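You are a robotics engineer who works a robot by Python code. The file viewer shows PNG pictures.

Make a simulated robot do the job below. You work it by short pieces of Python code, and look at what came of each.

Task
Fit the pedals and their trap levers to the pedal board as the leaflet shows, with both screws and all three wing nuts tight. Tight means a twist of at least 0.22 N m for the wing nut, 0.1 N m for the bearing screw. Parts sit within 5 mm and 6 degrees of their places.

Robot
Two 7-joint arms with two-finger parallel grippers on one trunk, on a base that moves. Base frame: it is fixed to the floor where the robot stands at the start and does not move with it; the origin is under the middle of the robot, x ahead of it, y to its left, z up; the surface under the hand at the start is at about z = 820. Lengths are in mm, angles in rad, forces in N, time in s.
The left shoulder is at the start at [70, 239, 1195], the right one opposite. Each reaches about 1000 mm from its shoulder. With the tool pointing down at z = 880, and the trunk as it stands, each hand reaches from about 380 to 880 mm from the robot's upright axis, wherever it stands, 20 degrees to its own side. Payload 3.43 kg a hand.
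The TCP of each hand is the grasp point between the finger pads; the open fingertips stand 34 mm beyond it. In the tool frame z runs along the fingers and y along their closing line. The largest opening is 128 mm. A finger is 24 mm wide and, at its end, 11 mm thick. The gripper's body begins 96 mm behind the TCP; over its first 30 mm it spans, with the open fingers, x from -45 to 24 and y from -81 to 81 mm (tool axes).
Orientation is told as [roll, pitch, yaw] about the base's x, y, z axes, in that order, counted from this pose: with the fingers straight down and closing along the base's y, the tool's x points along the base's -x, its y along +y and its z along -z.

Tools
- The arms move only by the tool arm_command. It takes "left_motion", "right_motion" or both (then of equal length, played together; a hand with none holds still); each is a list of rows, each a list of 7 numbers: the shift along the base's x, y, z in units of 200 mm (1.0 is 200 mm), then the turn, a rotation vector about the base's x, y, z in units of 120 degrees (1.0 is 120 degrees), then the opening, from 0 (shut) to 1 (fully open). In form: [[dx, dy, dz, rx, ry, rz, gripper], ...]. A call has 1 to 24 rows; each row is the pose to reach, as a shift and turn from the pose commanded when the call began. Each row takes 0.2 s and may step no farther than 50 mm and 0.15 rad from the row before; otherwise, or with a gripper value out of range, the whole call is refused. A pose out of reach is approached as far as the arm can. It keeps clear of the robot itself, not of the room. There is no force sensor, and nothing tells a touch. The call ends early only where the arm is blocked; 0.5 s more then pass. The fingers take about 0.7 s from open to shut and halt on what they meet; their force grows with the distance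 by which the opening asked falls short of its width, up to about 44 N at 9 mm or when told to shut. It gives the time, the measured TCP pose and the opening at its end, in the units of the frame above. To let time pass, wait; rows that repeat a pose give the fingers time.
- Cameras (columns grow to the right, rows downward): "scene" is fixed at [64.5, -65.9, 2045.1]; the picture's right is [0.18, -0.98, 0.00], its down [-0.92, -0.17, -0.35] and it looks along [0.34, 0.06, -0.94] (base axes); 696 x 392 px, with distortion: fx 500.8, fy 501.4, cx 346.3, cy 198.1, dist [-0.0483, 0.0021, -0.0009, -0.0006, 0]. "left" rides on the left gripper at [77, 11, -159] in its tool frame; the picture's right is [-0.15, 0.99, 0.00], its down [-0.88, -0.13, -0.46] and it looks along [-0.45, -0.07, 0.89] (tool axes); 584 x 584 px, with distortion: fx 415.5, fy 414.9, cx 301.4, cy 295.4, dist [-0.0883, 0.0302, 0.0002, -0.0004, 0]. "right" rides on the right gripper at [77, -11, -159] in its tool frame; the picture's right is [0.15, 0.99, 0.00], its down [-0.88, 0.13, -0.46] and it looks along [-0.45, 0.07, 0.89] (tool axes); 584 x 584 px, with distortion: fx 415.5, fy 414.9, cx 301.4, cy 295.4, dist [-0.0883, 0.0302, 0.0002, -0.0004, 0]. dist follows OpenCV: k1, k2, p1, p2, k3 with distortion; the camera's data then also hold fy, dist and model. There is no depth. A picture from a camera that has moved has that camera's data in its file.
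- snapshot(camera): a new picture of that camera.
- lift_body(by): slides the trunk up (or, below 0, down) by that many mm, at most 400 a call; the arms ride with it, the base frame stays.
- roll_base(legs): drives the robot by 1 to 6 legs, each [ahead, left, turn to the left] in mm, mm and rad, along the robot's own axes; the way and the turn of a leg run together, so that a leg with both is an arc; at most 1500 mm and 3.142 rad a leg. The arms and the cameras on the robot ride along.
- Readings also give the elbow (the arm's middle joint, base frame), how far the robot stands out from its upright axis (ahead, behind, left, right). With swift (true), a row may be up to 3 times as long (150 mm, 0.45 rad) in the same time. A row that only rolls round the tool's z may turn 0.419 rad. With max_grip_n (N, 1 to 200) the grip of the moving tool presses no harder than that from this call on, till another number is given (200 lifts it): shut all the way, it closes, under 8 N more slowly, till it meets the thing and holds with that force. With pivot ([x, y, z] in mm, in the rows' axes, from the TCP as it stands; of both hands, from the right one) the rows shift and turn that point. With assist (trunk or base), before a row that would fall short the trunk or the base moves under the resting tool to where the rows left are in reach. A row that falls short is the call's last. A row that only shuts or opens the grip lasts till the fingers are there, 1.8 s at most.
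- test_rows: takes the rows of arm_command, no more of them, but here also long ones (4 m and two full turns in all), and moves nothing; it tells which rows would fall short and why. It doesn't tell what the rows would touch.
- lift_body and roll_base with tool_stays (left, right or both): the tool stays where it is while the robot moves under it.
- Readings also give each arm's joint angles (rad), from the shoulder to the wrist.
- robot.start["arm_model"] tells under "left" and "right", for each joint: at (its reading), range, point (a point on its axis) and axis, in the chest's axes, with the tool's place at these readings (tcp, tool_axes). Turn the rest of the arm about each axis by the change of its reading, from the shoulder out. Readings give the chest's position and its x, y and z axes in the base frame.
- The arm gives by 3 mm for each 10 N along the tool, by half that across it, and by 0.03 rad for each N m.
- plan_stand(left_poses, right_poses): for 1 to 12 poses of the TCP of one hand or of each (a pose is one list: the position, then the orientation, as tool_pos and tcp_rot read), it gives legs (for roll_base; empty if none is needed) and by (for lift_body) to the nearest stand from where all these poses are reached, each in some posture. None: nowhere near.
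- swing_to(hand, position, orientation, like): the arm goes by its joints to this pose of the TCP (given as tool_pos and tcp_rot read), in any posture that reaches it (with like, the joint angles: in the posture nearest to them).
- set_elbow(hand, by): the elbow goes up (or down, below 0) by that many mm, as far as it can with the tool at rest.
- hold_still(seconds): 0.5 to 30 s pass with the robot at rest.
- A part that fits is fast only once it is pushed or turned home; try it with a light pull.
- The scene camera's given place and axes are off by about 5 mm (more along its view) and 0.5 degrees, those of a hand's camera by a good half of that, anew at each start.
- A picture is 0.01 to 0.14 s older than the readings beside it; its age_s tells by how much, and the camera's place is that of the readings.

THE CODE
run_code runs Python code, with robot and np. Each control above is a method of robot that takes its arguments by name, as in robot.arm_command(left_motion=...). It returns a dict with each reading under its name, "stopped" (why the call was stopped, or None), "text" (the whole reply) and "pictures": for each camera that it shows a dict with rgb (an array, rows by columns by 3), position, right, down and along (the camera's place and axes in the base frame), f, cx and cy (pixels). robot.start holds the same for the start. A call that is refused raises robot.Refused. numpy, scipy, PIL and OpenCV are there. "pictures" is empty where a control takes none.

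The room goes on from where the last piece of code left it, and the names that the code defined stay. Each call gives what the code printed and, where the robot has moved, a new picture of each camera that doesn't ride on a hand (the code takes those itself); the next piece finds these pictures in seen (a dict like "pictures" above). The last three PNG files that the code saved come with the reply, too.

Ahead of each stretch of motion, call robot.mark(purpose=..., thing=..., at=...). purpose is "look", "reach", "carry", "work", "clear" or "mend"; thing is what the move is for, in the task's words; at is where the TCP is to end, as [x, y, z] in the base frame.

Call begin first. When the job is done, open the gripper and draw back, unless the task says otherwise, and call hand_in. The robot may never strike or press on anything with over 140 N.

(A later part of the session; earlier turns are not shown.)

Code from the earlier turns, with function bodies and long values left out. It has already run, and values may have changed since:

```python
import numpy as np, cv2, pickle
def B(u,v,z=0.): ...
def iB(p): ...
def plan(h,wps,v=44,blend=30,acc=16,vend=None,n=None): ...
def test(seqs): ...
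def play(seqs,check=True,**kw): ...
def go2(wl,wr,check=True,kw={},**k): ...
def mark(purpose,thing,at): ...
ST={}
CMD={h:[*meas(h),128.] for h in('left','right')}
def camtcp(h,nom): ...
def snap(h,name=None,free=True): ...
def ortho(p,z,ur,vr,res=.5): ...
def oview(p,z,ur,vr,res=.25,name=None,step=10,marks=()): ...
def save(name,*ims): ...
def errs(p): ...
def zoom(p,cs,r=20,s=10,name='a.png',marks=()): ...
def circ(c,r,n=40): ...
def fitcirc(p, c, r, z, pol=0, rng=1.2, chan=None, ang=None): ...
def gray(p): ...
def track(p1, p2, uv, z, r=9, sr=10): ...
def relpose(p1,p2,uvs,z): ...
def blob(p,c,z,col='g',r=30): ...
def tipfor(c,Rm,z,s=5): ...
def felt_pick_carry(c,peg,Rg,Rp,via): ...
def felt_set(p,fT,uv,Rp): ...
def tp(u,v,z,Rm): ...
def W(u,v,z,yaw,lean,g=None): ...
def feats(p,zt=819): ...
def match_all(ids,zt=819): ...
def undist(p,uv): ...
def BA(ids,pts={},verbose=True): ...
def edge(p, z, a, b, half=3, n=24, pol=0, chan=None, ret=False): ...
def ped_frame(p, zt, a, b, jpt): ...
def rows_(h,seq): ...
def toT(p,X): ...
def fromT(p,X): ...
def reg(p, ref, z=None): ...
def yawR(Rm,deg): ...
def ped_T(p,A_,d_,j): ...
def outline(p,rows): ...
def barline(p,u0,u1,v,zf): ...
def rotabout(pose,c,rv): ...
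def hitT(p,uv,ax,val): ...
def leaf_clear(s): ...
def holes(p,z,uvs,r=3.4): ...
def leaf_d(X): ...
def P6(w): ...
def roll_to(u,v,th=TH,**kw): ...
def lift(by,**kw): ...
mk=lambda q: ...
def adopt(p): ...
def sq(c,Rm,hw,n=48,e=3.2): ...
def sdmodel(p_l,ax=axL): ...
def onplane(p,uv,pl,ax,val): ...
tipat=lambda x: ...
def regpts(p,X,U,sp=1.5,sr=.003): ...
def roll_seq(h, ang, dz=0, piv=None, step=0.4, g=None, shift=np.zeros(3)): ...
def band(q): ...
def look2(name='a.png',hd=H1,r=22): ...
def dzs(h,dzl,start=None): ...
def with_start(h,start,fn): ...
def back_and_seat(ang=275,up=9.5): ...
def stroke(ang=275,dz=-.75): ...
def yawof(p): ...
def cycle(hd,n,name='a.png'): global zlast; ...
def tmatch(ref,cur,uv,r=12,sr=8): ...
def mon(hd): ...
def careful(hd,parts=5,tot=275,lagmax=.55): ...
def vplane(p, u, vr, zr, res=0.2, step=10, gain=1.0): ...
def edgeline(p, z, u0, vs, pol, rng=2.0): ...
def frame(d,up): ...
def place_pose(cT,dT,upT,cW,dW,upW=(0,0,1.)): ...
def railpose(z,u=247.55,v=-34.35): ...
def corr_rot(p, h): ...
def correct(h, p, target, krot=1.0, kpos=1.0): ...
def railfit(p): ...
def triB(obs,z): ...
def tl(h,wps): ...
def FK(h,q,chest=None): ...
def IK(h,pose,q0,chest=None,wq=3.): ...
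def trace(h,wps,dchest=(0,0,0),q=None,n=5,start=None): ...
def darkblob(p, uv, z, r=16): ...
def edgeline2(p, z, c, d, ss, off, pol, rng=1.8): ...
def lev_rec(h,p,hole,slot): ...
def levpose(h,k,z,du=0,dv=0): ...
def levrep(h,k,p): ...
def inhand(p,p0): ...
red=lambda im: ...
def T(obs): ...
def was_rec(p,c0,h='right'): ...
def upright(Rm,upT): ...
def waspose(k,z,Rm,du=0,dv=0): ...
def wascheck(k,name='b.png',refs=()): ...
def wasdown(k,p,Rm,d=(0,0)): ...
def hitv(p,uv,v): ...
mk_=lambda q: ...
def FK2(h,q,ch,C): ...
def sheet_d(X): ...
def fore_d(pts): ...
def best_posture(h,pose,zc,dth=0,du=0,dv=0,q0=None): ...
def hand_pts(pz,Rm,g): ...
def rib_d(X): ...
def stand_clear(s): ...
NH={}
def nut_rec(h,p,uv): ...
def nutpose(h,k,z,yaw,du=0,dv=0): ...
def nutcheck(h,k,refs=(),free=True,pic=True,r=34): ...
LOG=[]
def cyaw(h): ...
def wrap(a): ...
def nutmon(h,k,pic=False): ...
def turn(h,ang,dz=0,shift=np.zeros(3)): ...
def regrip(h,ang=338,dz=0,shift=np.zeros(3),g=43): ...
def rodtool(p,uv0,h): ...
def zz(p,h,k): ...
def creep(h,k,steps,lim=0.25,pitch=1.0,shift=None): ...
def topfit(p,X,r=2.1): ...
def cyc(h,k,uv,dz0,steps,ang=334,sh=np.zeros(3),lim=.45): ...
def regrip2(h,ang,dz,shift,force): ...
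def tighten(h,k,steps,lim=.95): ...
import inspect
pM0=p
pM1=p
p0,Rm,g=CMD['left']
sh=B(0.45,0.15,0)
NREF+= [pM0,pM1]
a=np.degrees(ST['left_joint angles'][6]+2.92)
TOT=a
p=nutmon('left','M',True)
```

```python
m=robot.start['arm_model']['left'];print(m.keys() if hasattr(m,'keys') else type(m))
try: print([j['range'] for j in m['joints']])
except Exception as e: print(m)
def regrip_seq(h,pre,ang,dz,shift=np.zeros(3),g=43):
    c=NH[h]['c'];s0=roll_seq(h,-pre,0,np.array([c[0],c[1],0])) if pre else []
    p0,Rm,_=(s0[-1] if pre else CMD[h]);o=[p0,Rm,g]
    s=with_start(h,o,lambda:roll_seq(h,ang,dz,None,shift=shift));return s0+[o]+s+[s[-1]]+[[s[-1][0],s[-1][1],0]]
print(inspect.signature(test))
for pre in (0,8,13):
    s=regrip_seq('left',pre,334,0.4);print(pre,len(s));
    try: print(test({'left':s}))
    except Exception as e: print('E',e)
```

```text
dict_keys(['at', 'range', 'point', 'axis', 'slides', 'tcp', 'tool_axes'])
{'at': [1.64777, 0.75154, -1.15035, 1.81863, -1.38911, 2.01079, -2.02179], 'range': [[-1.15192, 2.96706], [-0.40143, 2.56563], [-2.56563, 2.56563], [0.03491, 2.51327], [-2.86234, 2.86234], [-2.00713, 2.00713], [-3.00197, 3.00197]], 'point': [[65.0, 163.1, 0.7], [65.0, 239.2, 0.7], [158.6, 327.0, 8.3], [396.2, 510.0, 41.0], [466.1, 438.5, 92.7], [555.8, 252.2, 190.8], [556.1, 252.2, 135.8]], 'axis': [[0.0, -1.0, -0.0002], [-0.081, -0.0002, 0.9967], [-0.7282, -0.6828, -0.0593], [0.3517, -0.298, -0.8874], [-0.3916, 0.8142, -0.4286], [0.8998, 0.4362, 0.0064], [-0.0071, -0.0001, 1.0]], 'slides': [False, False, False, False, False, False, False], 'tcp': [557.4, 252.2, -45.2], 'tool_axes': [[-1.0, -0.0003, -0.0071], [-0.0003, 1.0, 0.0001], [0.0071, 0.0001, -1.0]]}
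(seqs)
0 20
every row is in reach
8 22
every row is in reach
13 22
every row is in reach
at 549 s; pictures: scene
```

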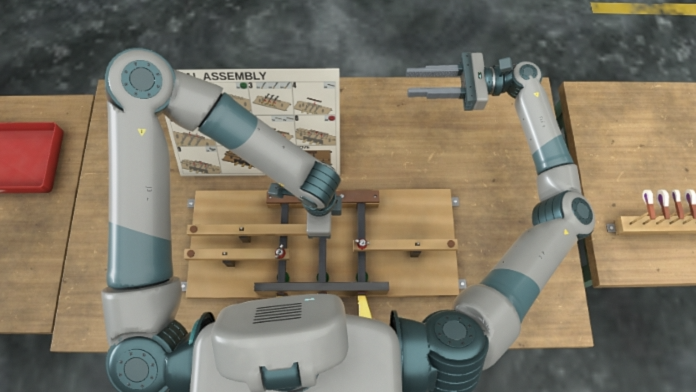

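```python
h,k='left','M'
play({h:regrip_seq(h,13,334,-0.2,B(-0.6,1.3,0))});TOT+=13+26
p=nutmon(h,k);t=rodtool(p,(295,269),h);print(ST['left_joint angles'])
if ST[h+'_grip_width']<15.5 and np.hypot(*t[:2])<3:
    NH[h]['c'][:2]=np.clip(t[:2]*.8,-1.5,1.5)
    p=creep(h,k,[334],lim=.45);TOT+=334;t=rodtool(p,(295,269.7),h)
else: zz(p,h,k)
print(TOT,ST['left_joint angles'])
```

```text
reg 85 [ 0.83  0.78 -0.34] [ 0.01 -0.02  0.  ] med px 0.16
nut-rod [ -0.02   1.23 -16.99] dev [0.61 0.52 0.02] cmd yaw -130.4 lag 0.02 read lag -0.02 w 13.2 j7 2.738
rod top in tool [-0.4  -0.36 24.77] world [383.41 -34.36 929.5 ] [1.94 0.06]
[2.33, -0.168, -2.354, 2.244, -1.222, 0.476, 2.738]
reg 185 [ 0.71  0.57 -0.15] [ 0.08  0.11 -0.04] med px 0.13
nut-rod [ -0.95   0.23 -17.99] dev [ 0.62  0.87 -0.05] cmd yaw -104.4 lag 0.24 read lag 0.27 w 13.1 j7 -2.911
rod top in tool [-0.63 -0.32 23.76] world [383.44 -34.33 929.5 ] [1.95 0.1 ]
700.3307883582393 [1.958, 0.096, -2.011, 2.248, -1.501, 1.025, -2.911]
at 558 s; pictures: scene, b.png, a.png
```

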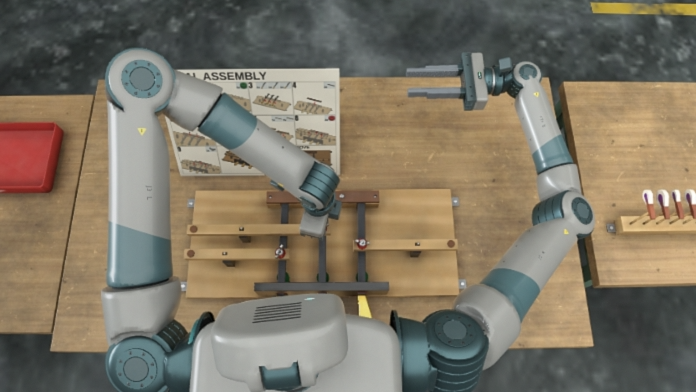

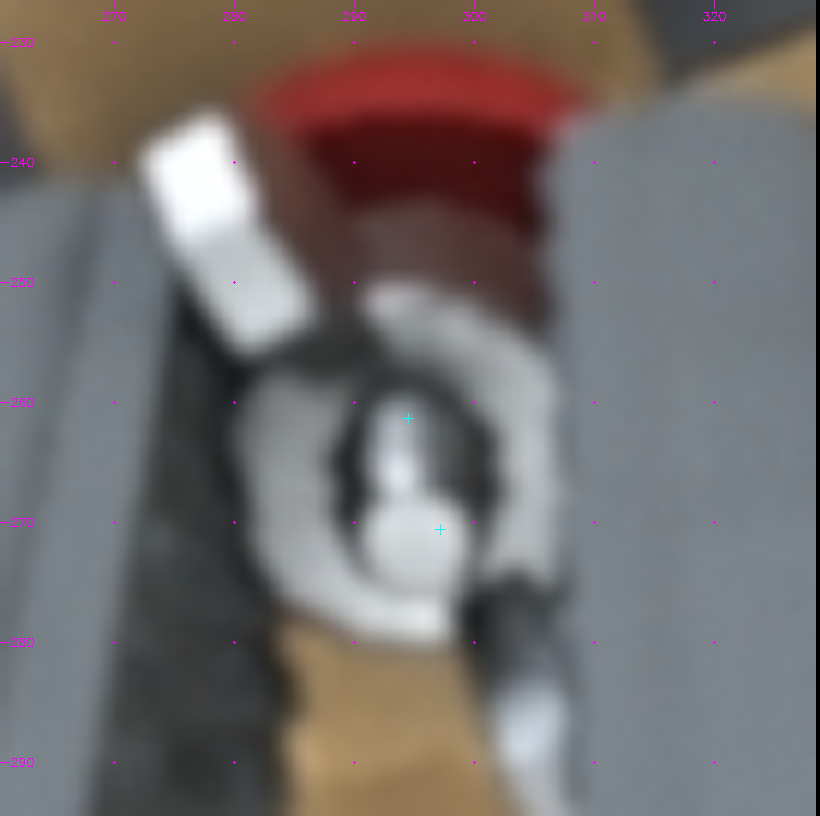

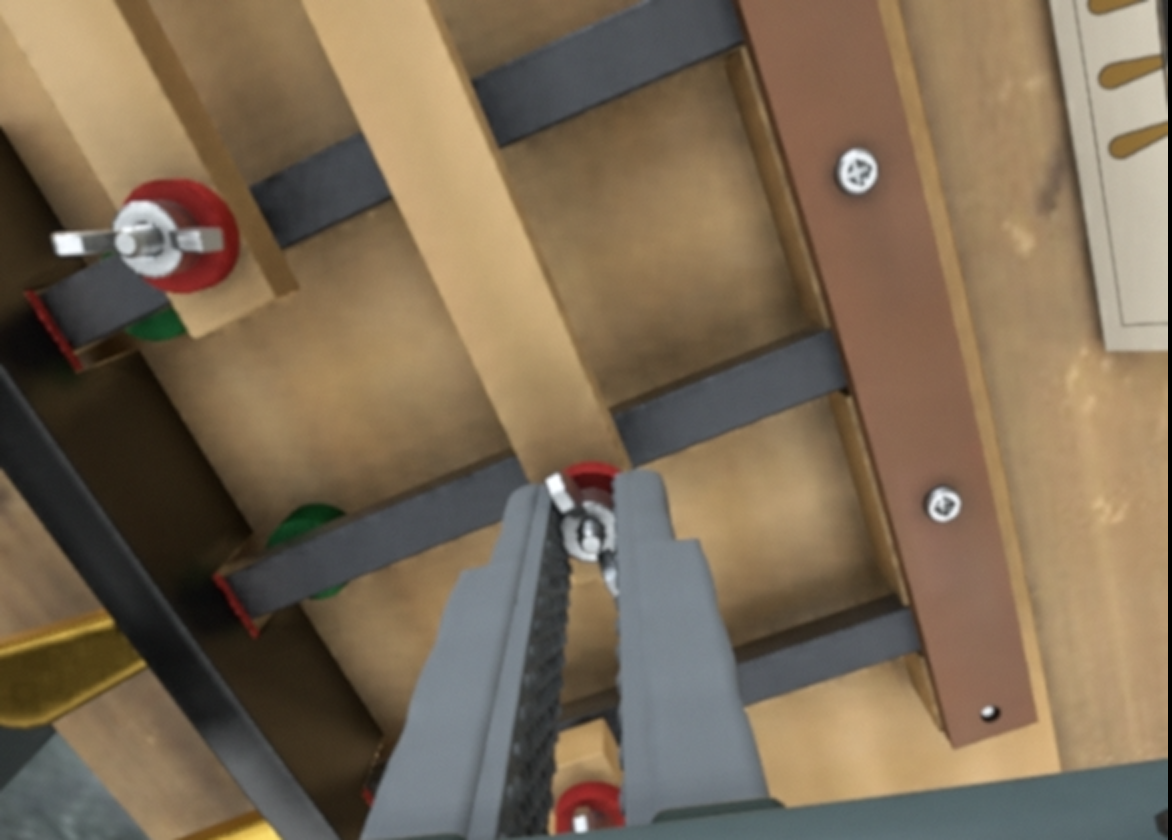

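```python
p,ok=cyc(h,k,(295,271.5),0.1,[334],sh=B(-0.1,-0.4,0));TOT+=360;print(ok,TOT)
if ok:
    p,ok=cyc(h,k,(295,272.3),0.1,[200,134],lim=.36);print(ok,cyaw(h))
```

```text
reg 84 [ 0.95  0.97 -0.14] [ 0.02  0.01 -0.02] med px 0.2
nut-rod [ -1.62  -0.32 -18.06] dev [ 0.16  0.62 -0.22] cmd yaw -130.4 lag -0.0 read lag -0.02 w 13.2 j7 2.77
rod top in tool [ 0.25 -0.29 23.69] world [383.28 -34.12 929.5 ] [1.95 0.06]
reg 182 [ 1.16  0.17 -0.51] [ 0.08  0.07 -0.03] med px 0.15
nut-rod [ -0.96   0.26 -18.93] dev [ 0.45  0.76 -0.17] cmd yaw -104.4 lag -0.22 read lag -0.13 w 13.2 j7 -2.916
rod top in tool [ 0.1  -0.31 22.82] world [383.47 -34.09 929.5 ] [1.98 0.08]
True 1060.3307883582393
reg 83 [1.01 1.19 0.36] [0.05 0.01 0.02] med px 0.2
nut-rod [ -1.28   0.69 -18.89] dev [ 0.01  0.84 -0.23] cmd yaw -130.4 lag 0.11 read lag 0.03 w 13.2 j7 2.779
rod top in tool [-1.01 -1.22 22.87] world [381.72 -34.   929.5 ] [2.34 0.21]
reg 103 [ 0.02 -0.51  0.16] [-0.   -0.   -0.03] med px 0.16
nut-rod [  0.63  -1.12 -19.42] dev [ 2.43 -0.4  -0.22] cmd yaw 29.6 lag -0.03 read lag -0.05 w 13.2 j7 -0.562
reg 175 [-0.15  0.81 -0.75] [0.06 0.09 0.  ] med px 0.15
nut-rod [ -2.14  -0.55 -19.57] dev [0.34 0.29 0.02] cmd yaw -104.4 lag 0.24 read lag 0.16 w 13.2 j7 -2.904
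rod top in tool [ 0.11 -0.39 22.18] world [383.18 -34.03 929.5 ] [2.02 0.08]
True -104.35755386581737
at 577 s; pictures: scene, b.png, a.png
```

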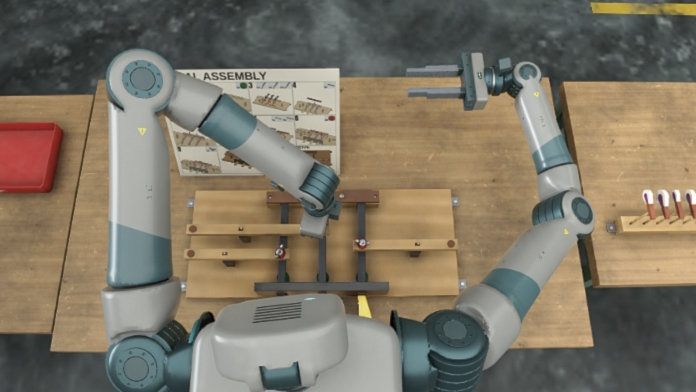

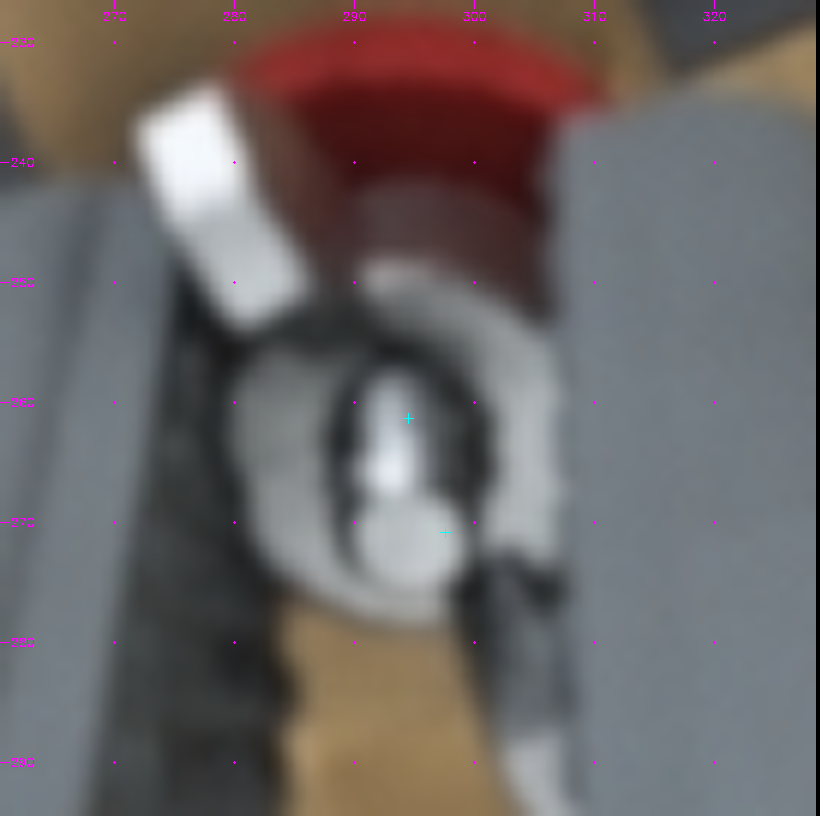

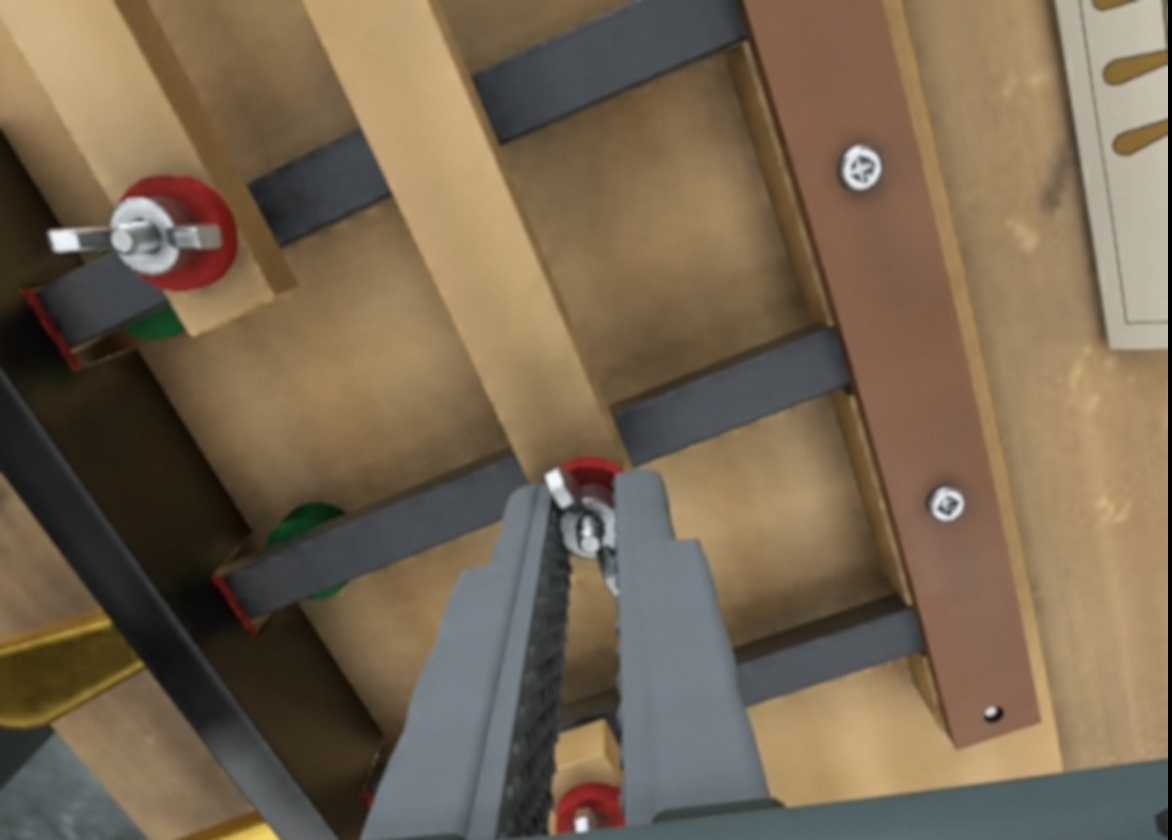

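```python
TOT=1420
regrip2(h,334,0.3,B(-0.2,0.2,0),22);p=nutmon(h,k);t=rodtool(p,(295,272),h)
NH[h]['c'][:2]=[-0.1,-0.3]
if ST[h+'_grip_width']<15.5:
    p=tighten(h,k,[70,35,22,15,13,12,12],lim=.9)
else: zz(p,h,k)
print(cyaw(h))
```

```text
reg 85 [ 0.85  1.4  -0.03] [ 0.03  0.02 -0.01] med px 0.18
nut-rod [ -2.91   0.29 -19.52] dev [-0.    0.2  -0.23] cmd yaw -130.4 lag 0.22 read lag 0.2 w 13.4 j7 2.798
rod top in tool [ 0.12 -1.07 22.23] world [382.19 -33.24 929.5 ] [2.36 0.22]
reg 12 [ 0.88 -0.34  0.33] [-0.01 -0.03  0.04] med px 0.44
nut-rod [ -2.05   1.28 -19.78] dev [-0.23  0.7  -0.29] cmd yaw 159.6 lag 0.23 read lag 0.18 w 13.4 j7 1.653
reg 71 [ 1.09 -0.54  0.11] [ 0.02 -0.01 -0.03] med px 0.27
nut-rod [ -1.21   1.44 -19.81] dev [ 0.39  0.76 -0.22] cmd yaw 124.6 lag 0.39 read lag 0.4 w 14.0 j7 1.066
reg 131 [ 0.79 -0.33  0.25] [-0.04 -0.11  0.08] med px 0.21
nut-rod [ -1.33   1.26 -19.69] dev [ 0.19  0.77 -0.05] cmd yaw 102.6 lag 1.06 read lag 0.97 w 14.0 j7 0.695
102.64244613418268
at 587 s; pictures: scene, b.png, a.png
```

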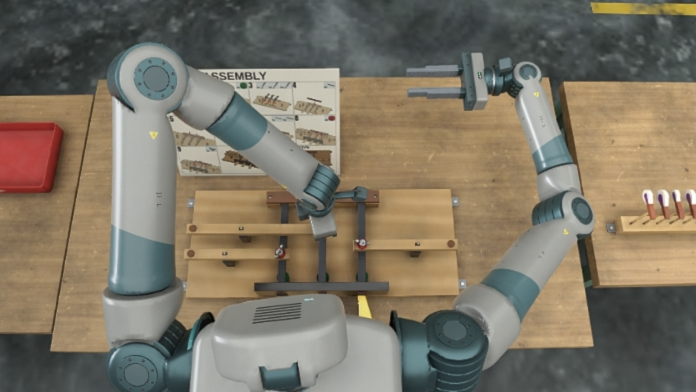

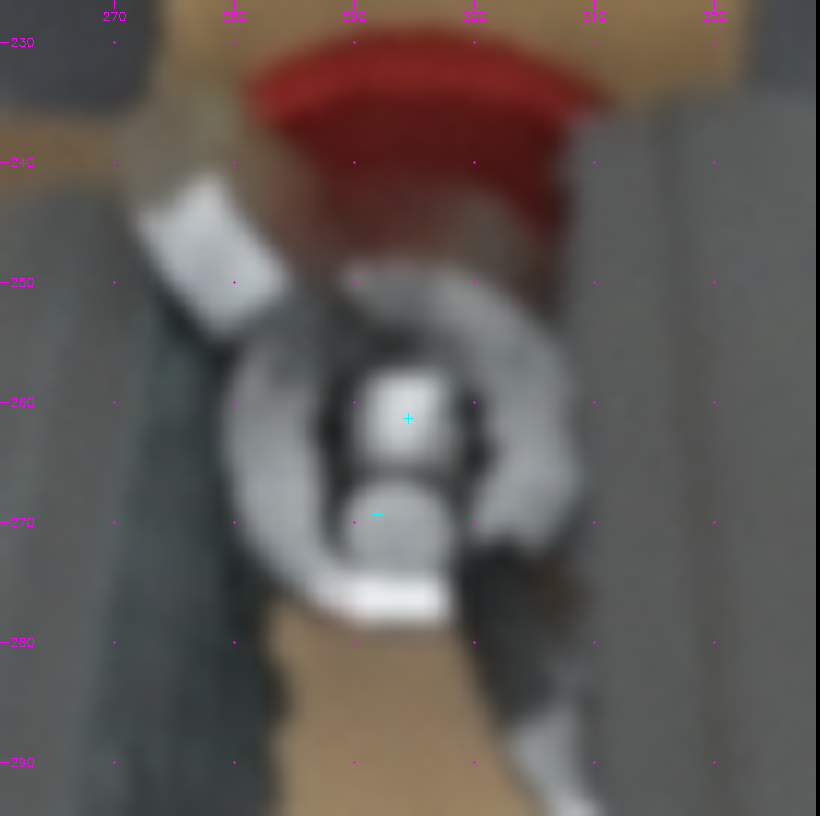

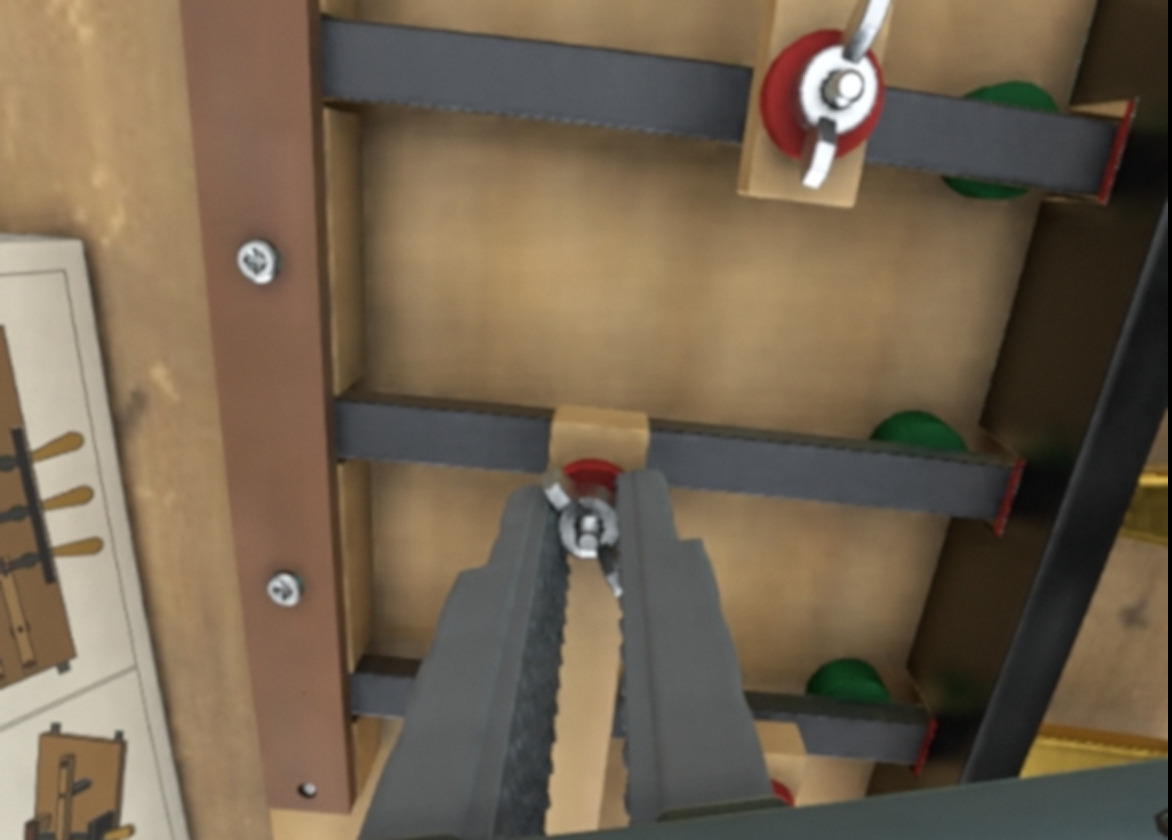

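```python
pT1=p
p=tighten(h,k,[6],lim=.9);pT2=p
def wingang(p):
    return None
print(yawof(pT1),yawof(pT2))
```

```text
reg 132 [ 1.48 -0.67  0.04] [-0.05 -0.02  0.07] med px 0.19
nut-rod [ -1.01   1.04 -19.58] dev [0.59 0.55 0.08] cmd yaw 96.6 lag 0.67 read lag 0.55 w 14.1 j7 0.59
103.70095596750147 97.31448297141236
at 588 s; pictures: scene, b.png, a.png
```

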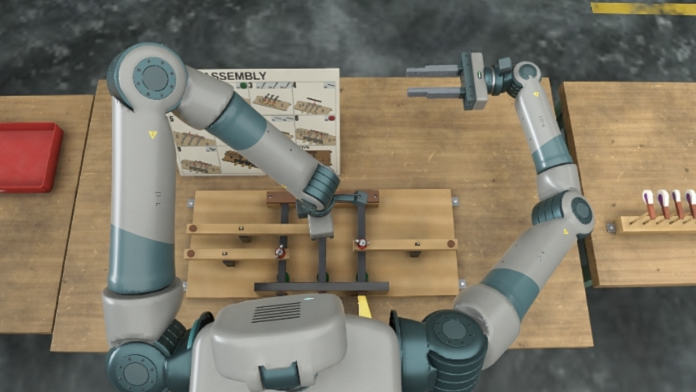

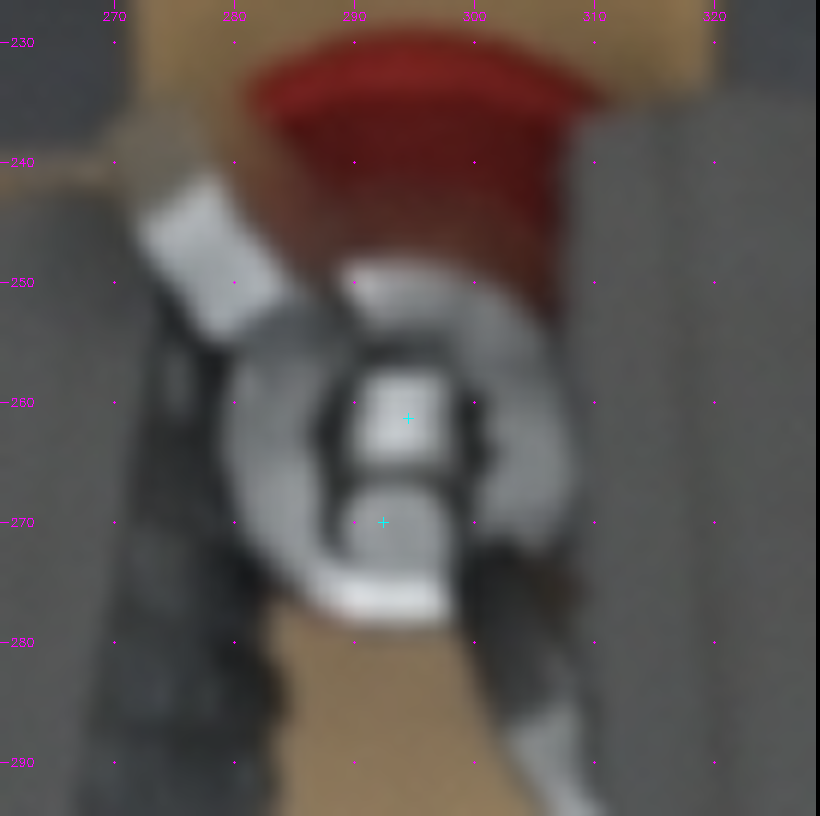

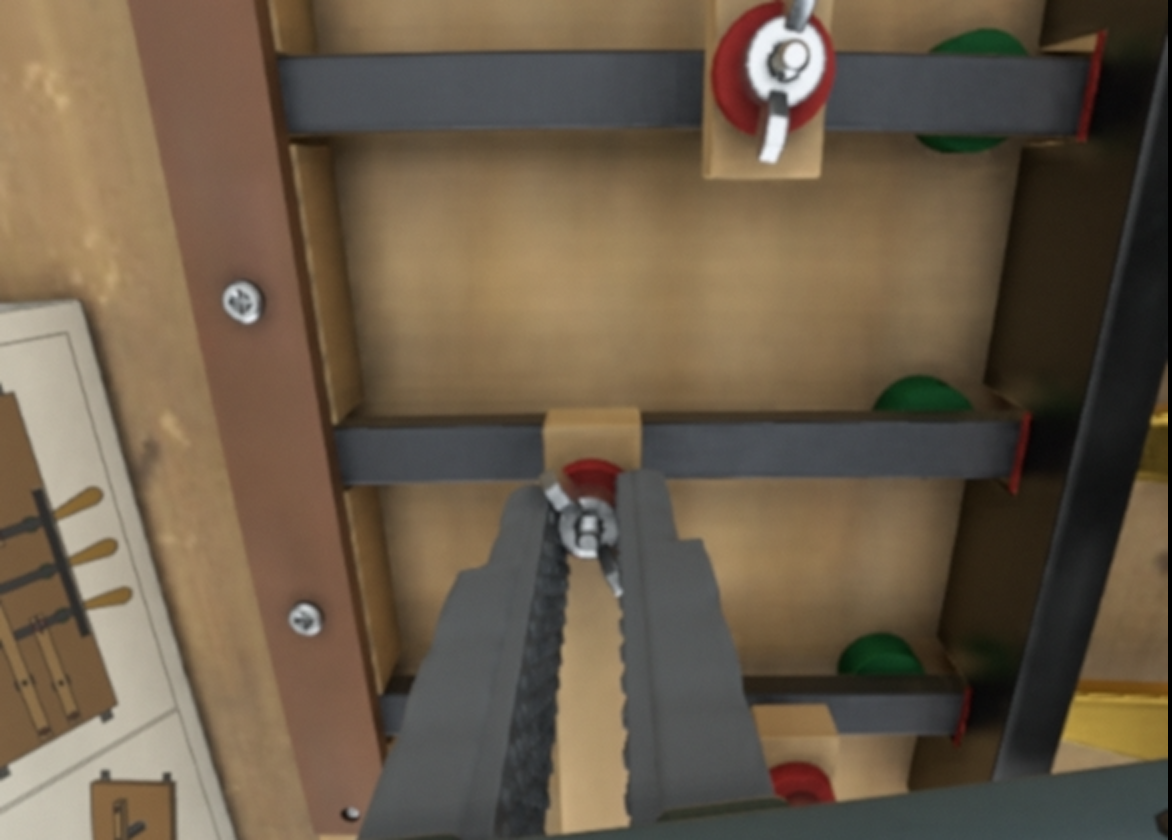

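```python
p=tighten(h,k,[14,11,10,10,10],lim=1.25);pT3=p
print(cyaw(h),yawof(p))
```

```text
reg 113 [ 0.02 -0.45  0.35] [-0.04 -0.01  0.08] med px 0.2
nut-rod [ -1.36   0.66 -19.  ] dev [0.24 0.22 0.7 ] cmd yaw 82.6 lag 1.21 read lag 1.09 w 14.2 j7 0.356
reg 98 [ 0.31 -0.11 -0.69] [0.01 0.01 0.02] med px 0.17
nut-rod [ -1.25   0.52 -19.41] dev [0.35 0.18 0.32] cmd yaw 71.6 lag 1.39 read lag 1.38 w 16.1 j7 0.173
71.64244613418268 73.03697938434888
at 590 s; pictures: scene, b.png, a.png
```

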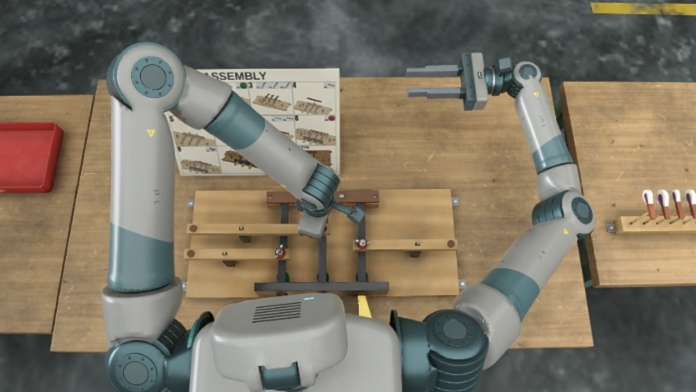

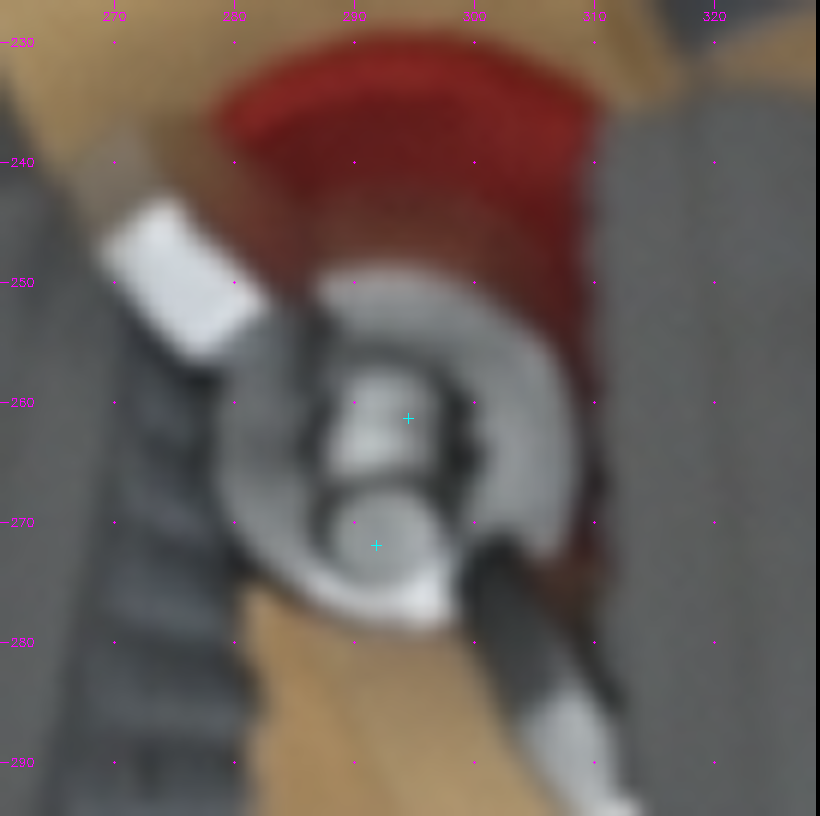

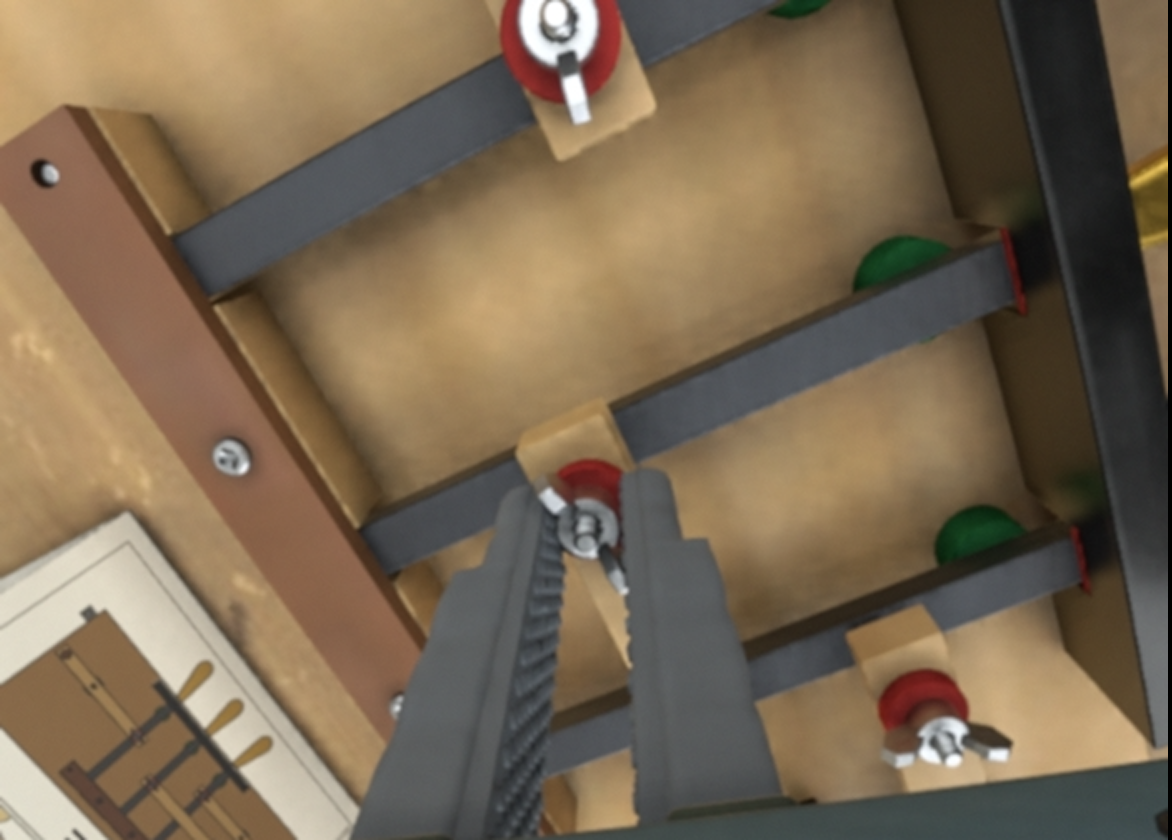

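```python
mark('clear','wing nut',W(390,60,1100,100,0)[0])
p0,Rm,_=CMD['left']
play({'left':[[p0,Rm,44]]},max_grip_n=200)
p=nutmon(h,k,True);pRel=p
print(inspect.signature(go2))
print(ST['right_joint angles'],iB(ST['right_elbow']))
c=iB(p0)
wl=[W(c[0],c[1],975,71.6,0,50),W(400,60,1060,110,0,90),W(420,230,1090,150,0,110)]
trace('left',wl)
wr=[W(600,-300,1075,-110,60,70),W(450,-380,1090,-150,15,110)]
trace('right',wr)
```

```text
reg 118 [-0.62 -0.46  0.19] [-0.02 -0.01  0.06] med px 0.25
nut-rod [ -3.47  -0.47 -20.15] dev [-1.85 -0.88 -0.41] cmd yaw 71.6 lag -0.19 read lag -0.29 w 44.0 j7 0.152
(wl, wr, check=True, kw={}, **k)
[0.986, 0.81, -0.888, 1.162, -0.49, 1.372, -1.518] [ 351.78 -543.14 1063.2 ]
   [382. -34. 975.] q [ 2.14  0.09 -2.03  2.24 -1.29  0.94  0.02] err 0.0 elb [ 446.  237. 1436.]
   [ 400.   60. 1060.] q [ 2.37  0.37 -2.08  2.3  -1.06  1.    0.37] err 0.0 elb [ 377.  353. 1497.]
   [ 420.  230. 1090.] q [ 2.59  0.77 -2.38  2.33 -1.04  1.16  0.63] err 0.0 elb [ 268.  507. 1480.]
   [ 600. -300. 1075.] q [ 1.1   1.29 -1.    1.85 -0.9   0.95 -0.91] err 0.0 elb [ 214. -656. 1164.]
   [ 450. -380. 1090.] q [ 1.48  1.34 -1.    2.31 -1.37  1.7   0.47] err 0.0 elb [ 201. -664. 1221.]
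at 590 s; pictures: scene, a.png
```

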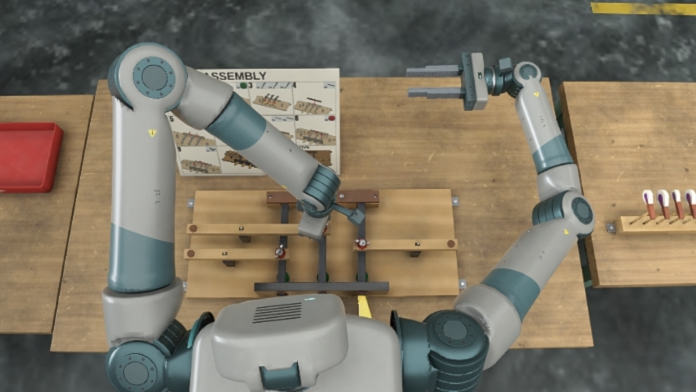

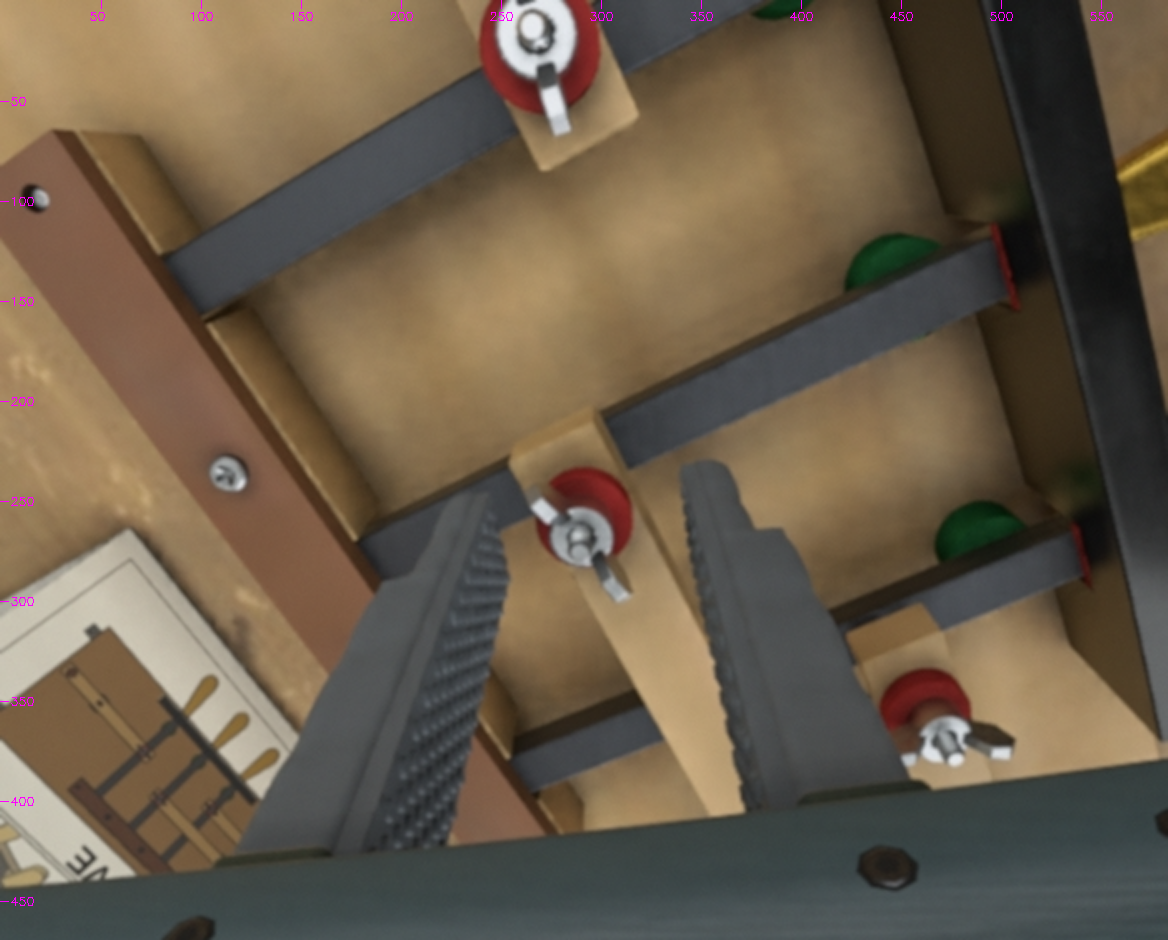

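```python
s=plan('left',wl);print(stand_clear(s));s=plan('right',wr);print(stand_clear(s))
go2(wl,wr)
pl=snap('left','a.png');pr=snap('right','b.png')
ps=robot.snapshot(camera='scene')['pictures']['scene']
save('c.png',cv2.resize(ps['rgb'][50:370,140:520],None,fx=3,fy=3,interpolation=cv2.INTER_CUBIC))
```

```text
[174, 187, 195, 197, 199, 201, 202, 203, 203, 204, 206, 209, 212, 213]
[157, 166, 181, 199, 219, 237, 250, 262, 275, 288, 301, 315, 328, 336, 340]
left tcp [ 370.1  303.7 1125. ] tipB [ 420.32  229.27 1091.  ] err [ 0.36 -0.6   1.  ] [-0.11 -0.14  0.02] w 110.1 q [ 2.45  0.85 -2.17  2.34 -1.08  1.3   0.73] elb [181.8, 580.1, 1433.9] t 594.4
right tcp [ 506.5 -294.6 1123.9] tipB [ 450.4  -379.47 1091.09] err [0.19 0.55 1.06] [ 0.08 -0.18  0.01] w 109.6 q [ 1.53  1.36 -1.04  2.32 -1.36  1.69  0.46] elb [314.6, -615.1, 1223.5] t 594.4
at 594 s; pictures: scene, a.png, b.png, c.png
```

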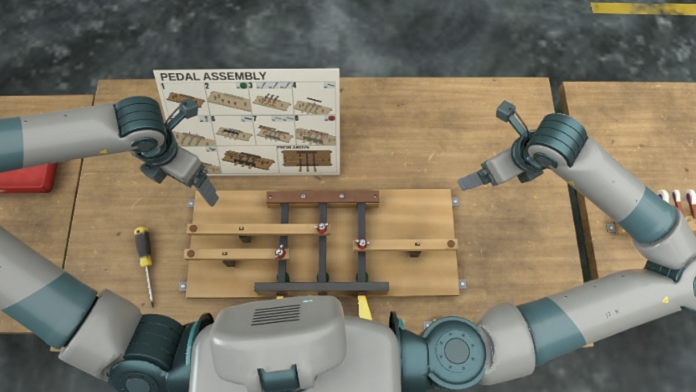

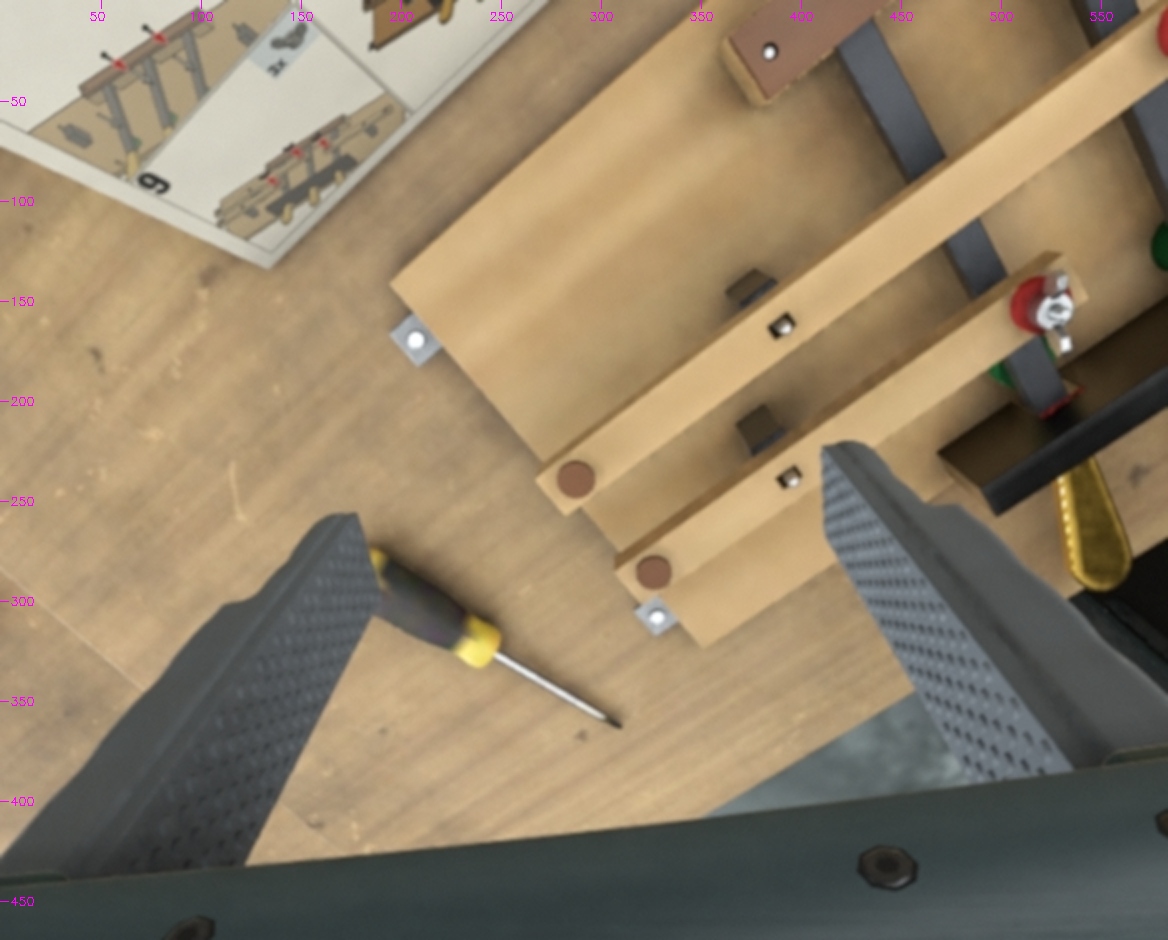

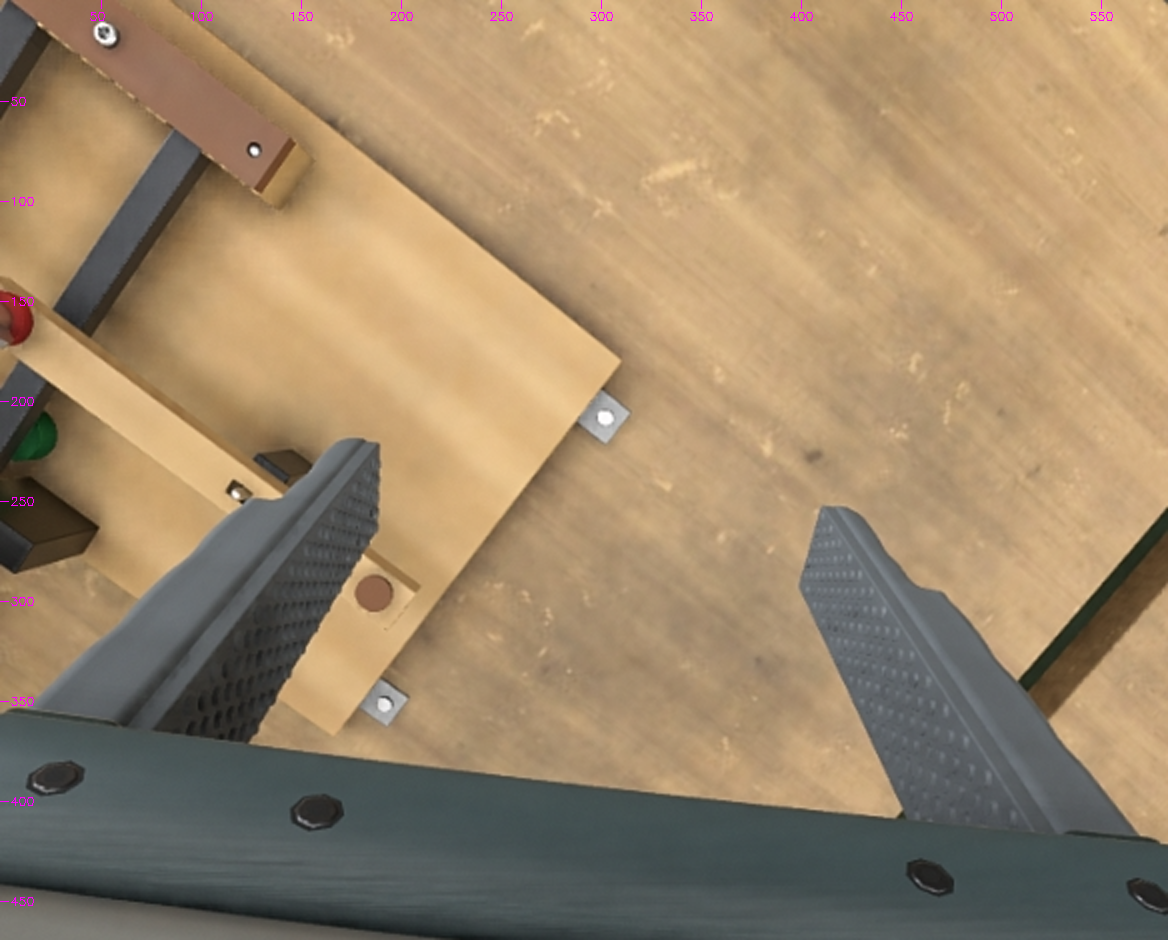

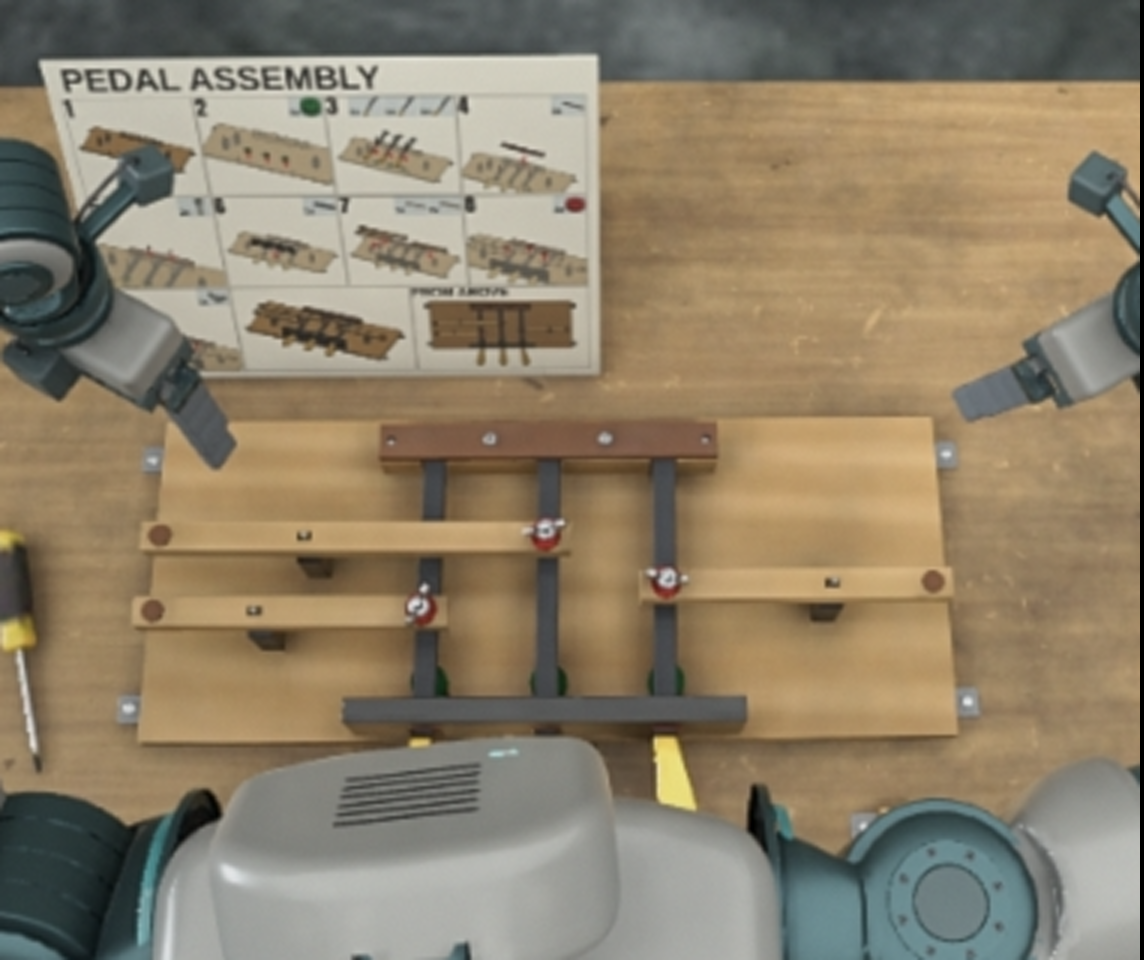

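```python
s0=robot.start['pictures']['scene']['rgb'] if 'scene' in robot.start['pictures'] else None
a=cv2.resize(s0,None,fx=1.7,fy=1.7,interpolation=cv2.INTER_CUBIC);b=cv2.resize(ps['rgb'],None,fx=1.7,fy=1.7,interpolation=cv2.INTER_CUBIC)
save('a.png',np.vstack([a,b]))
print(ST['left_grip_width'],ST['right_grip_width'])
```

```text
110.1 109.6
at 594 s; pictures: a.png
```

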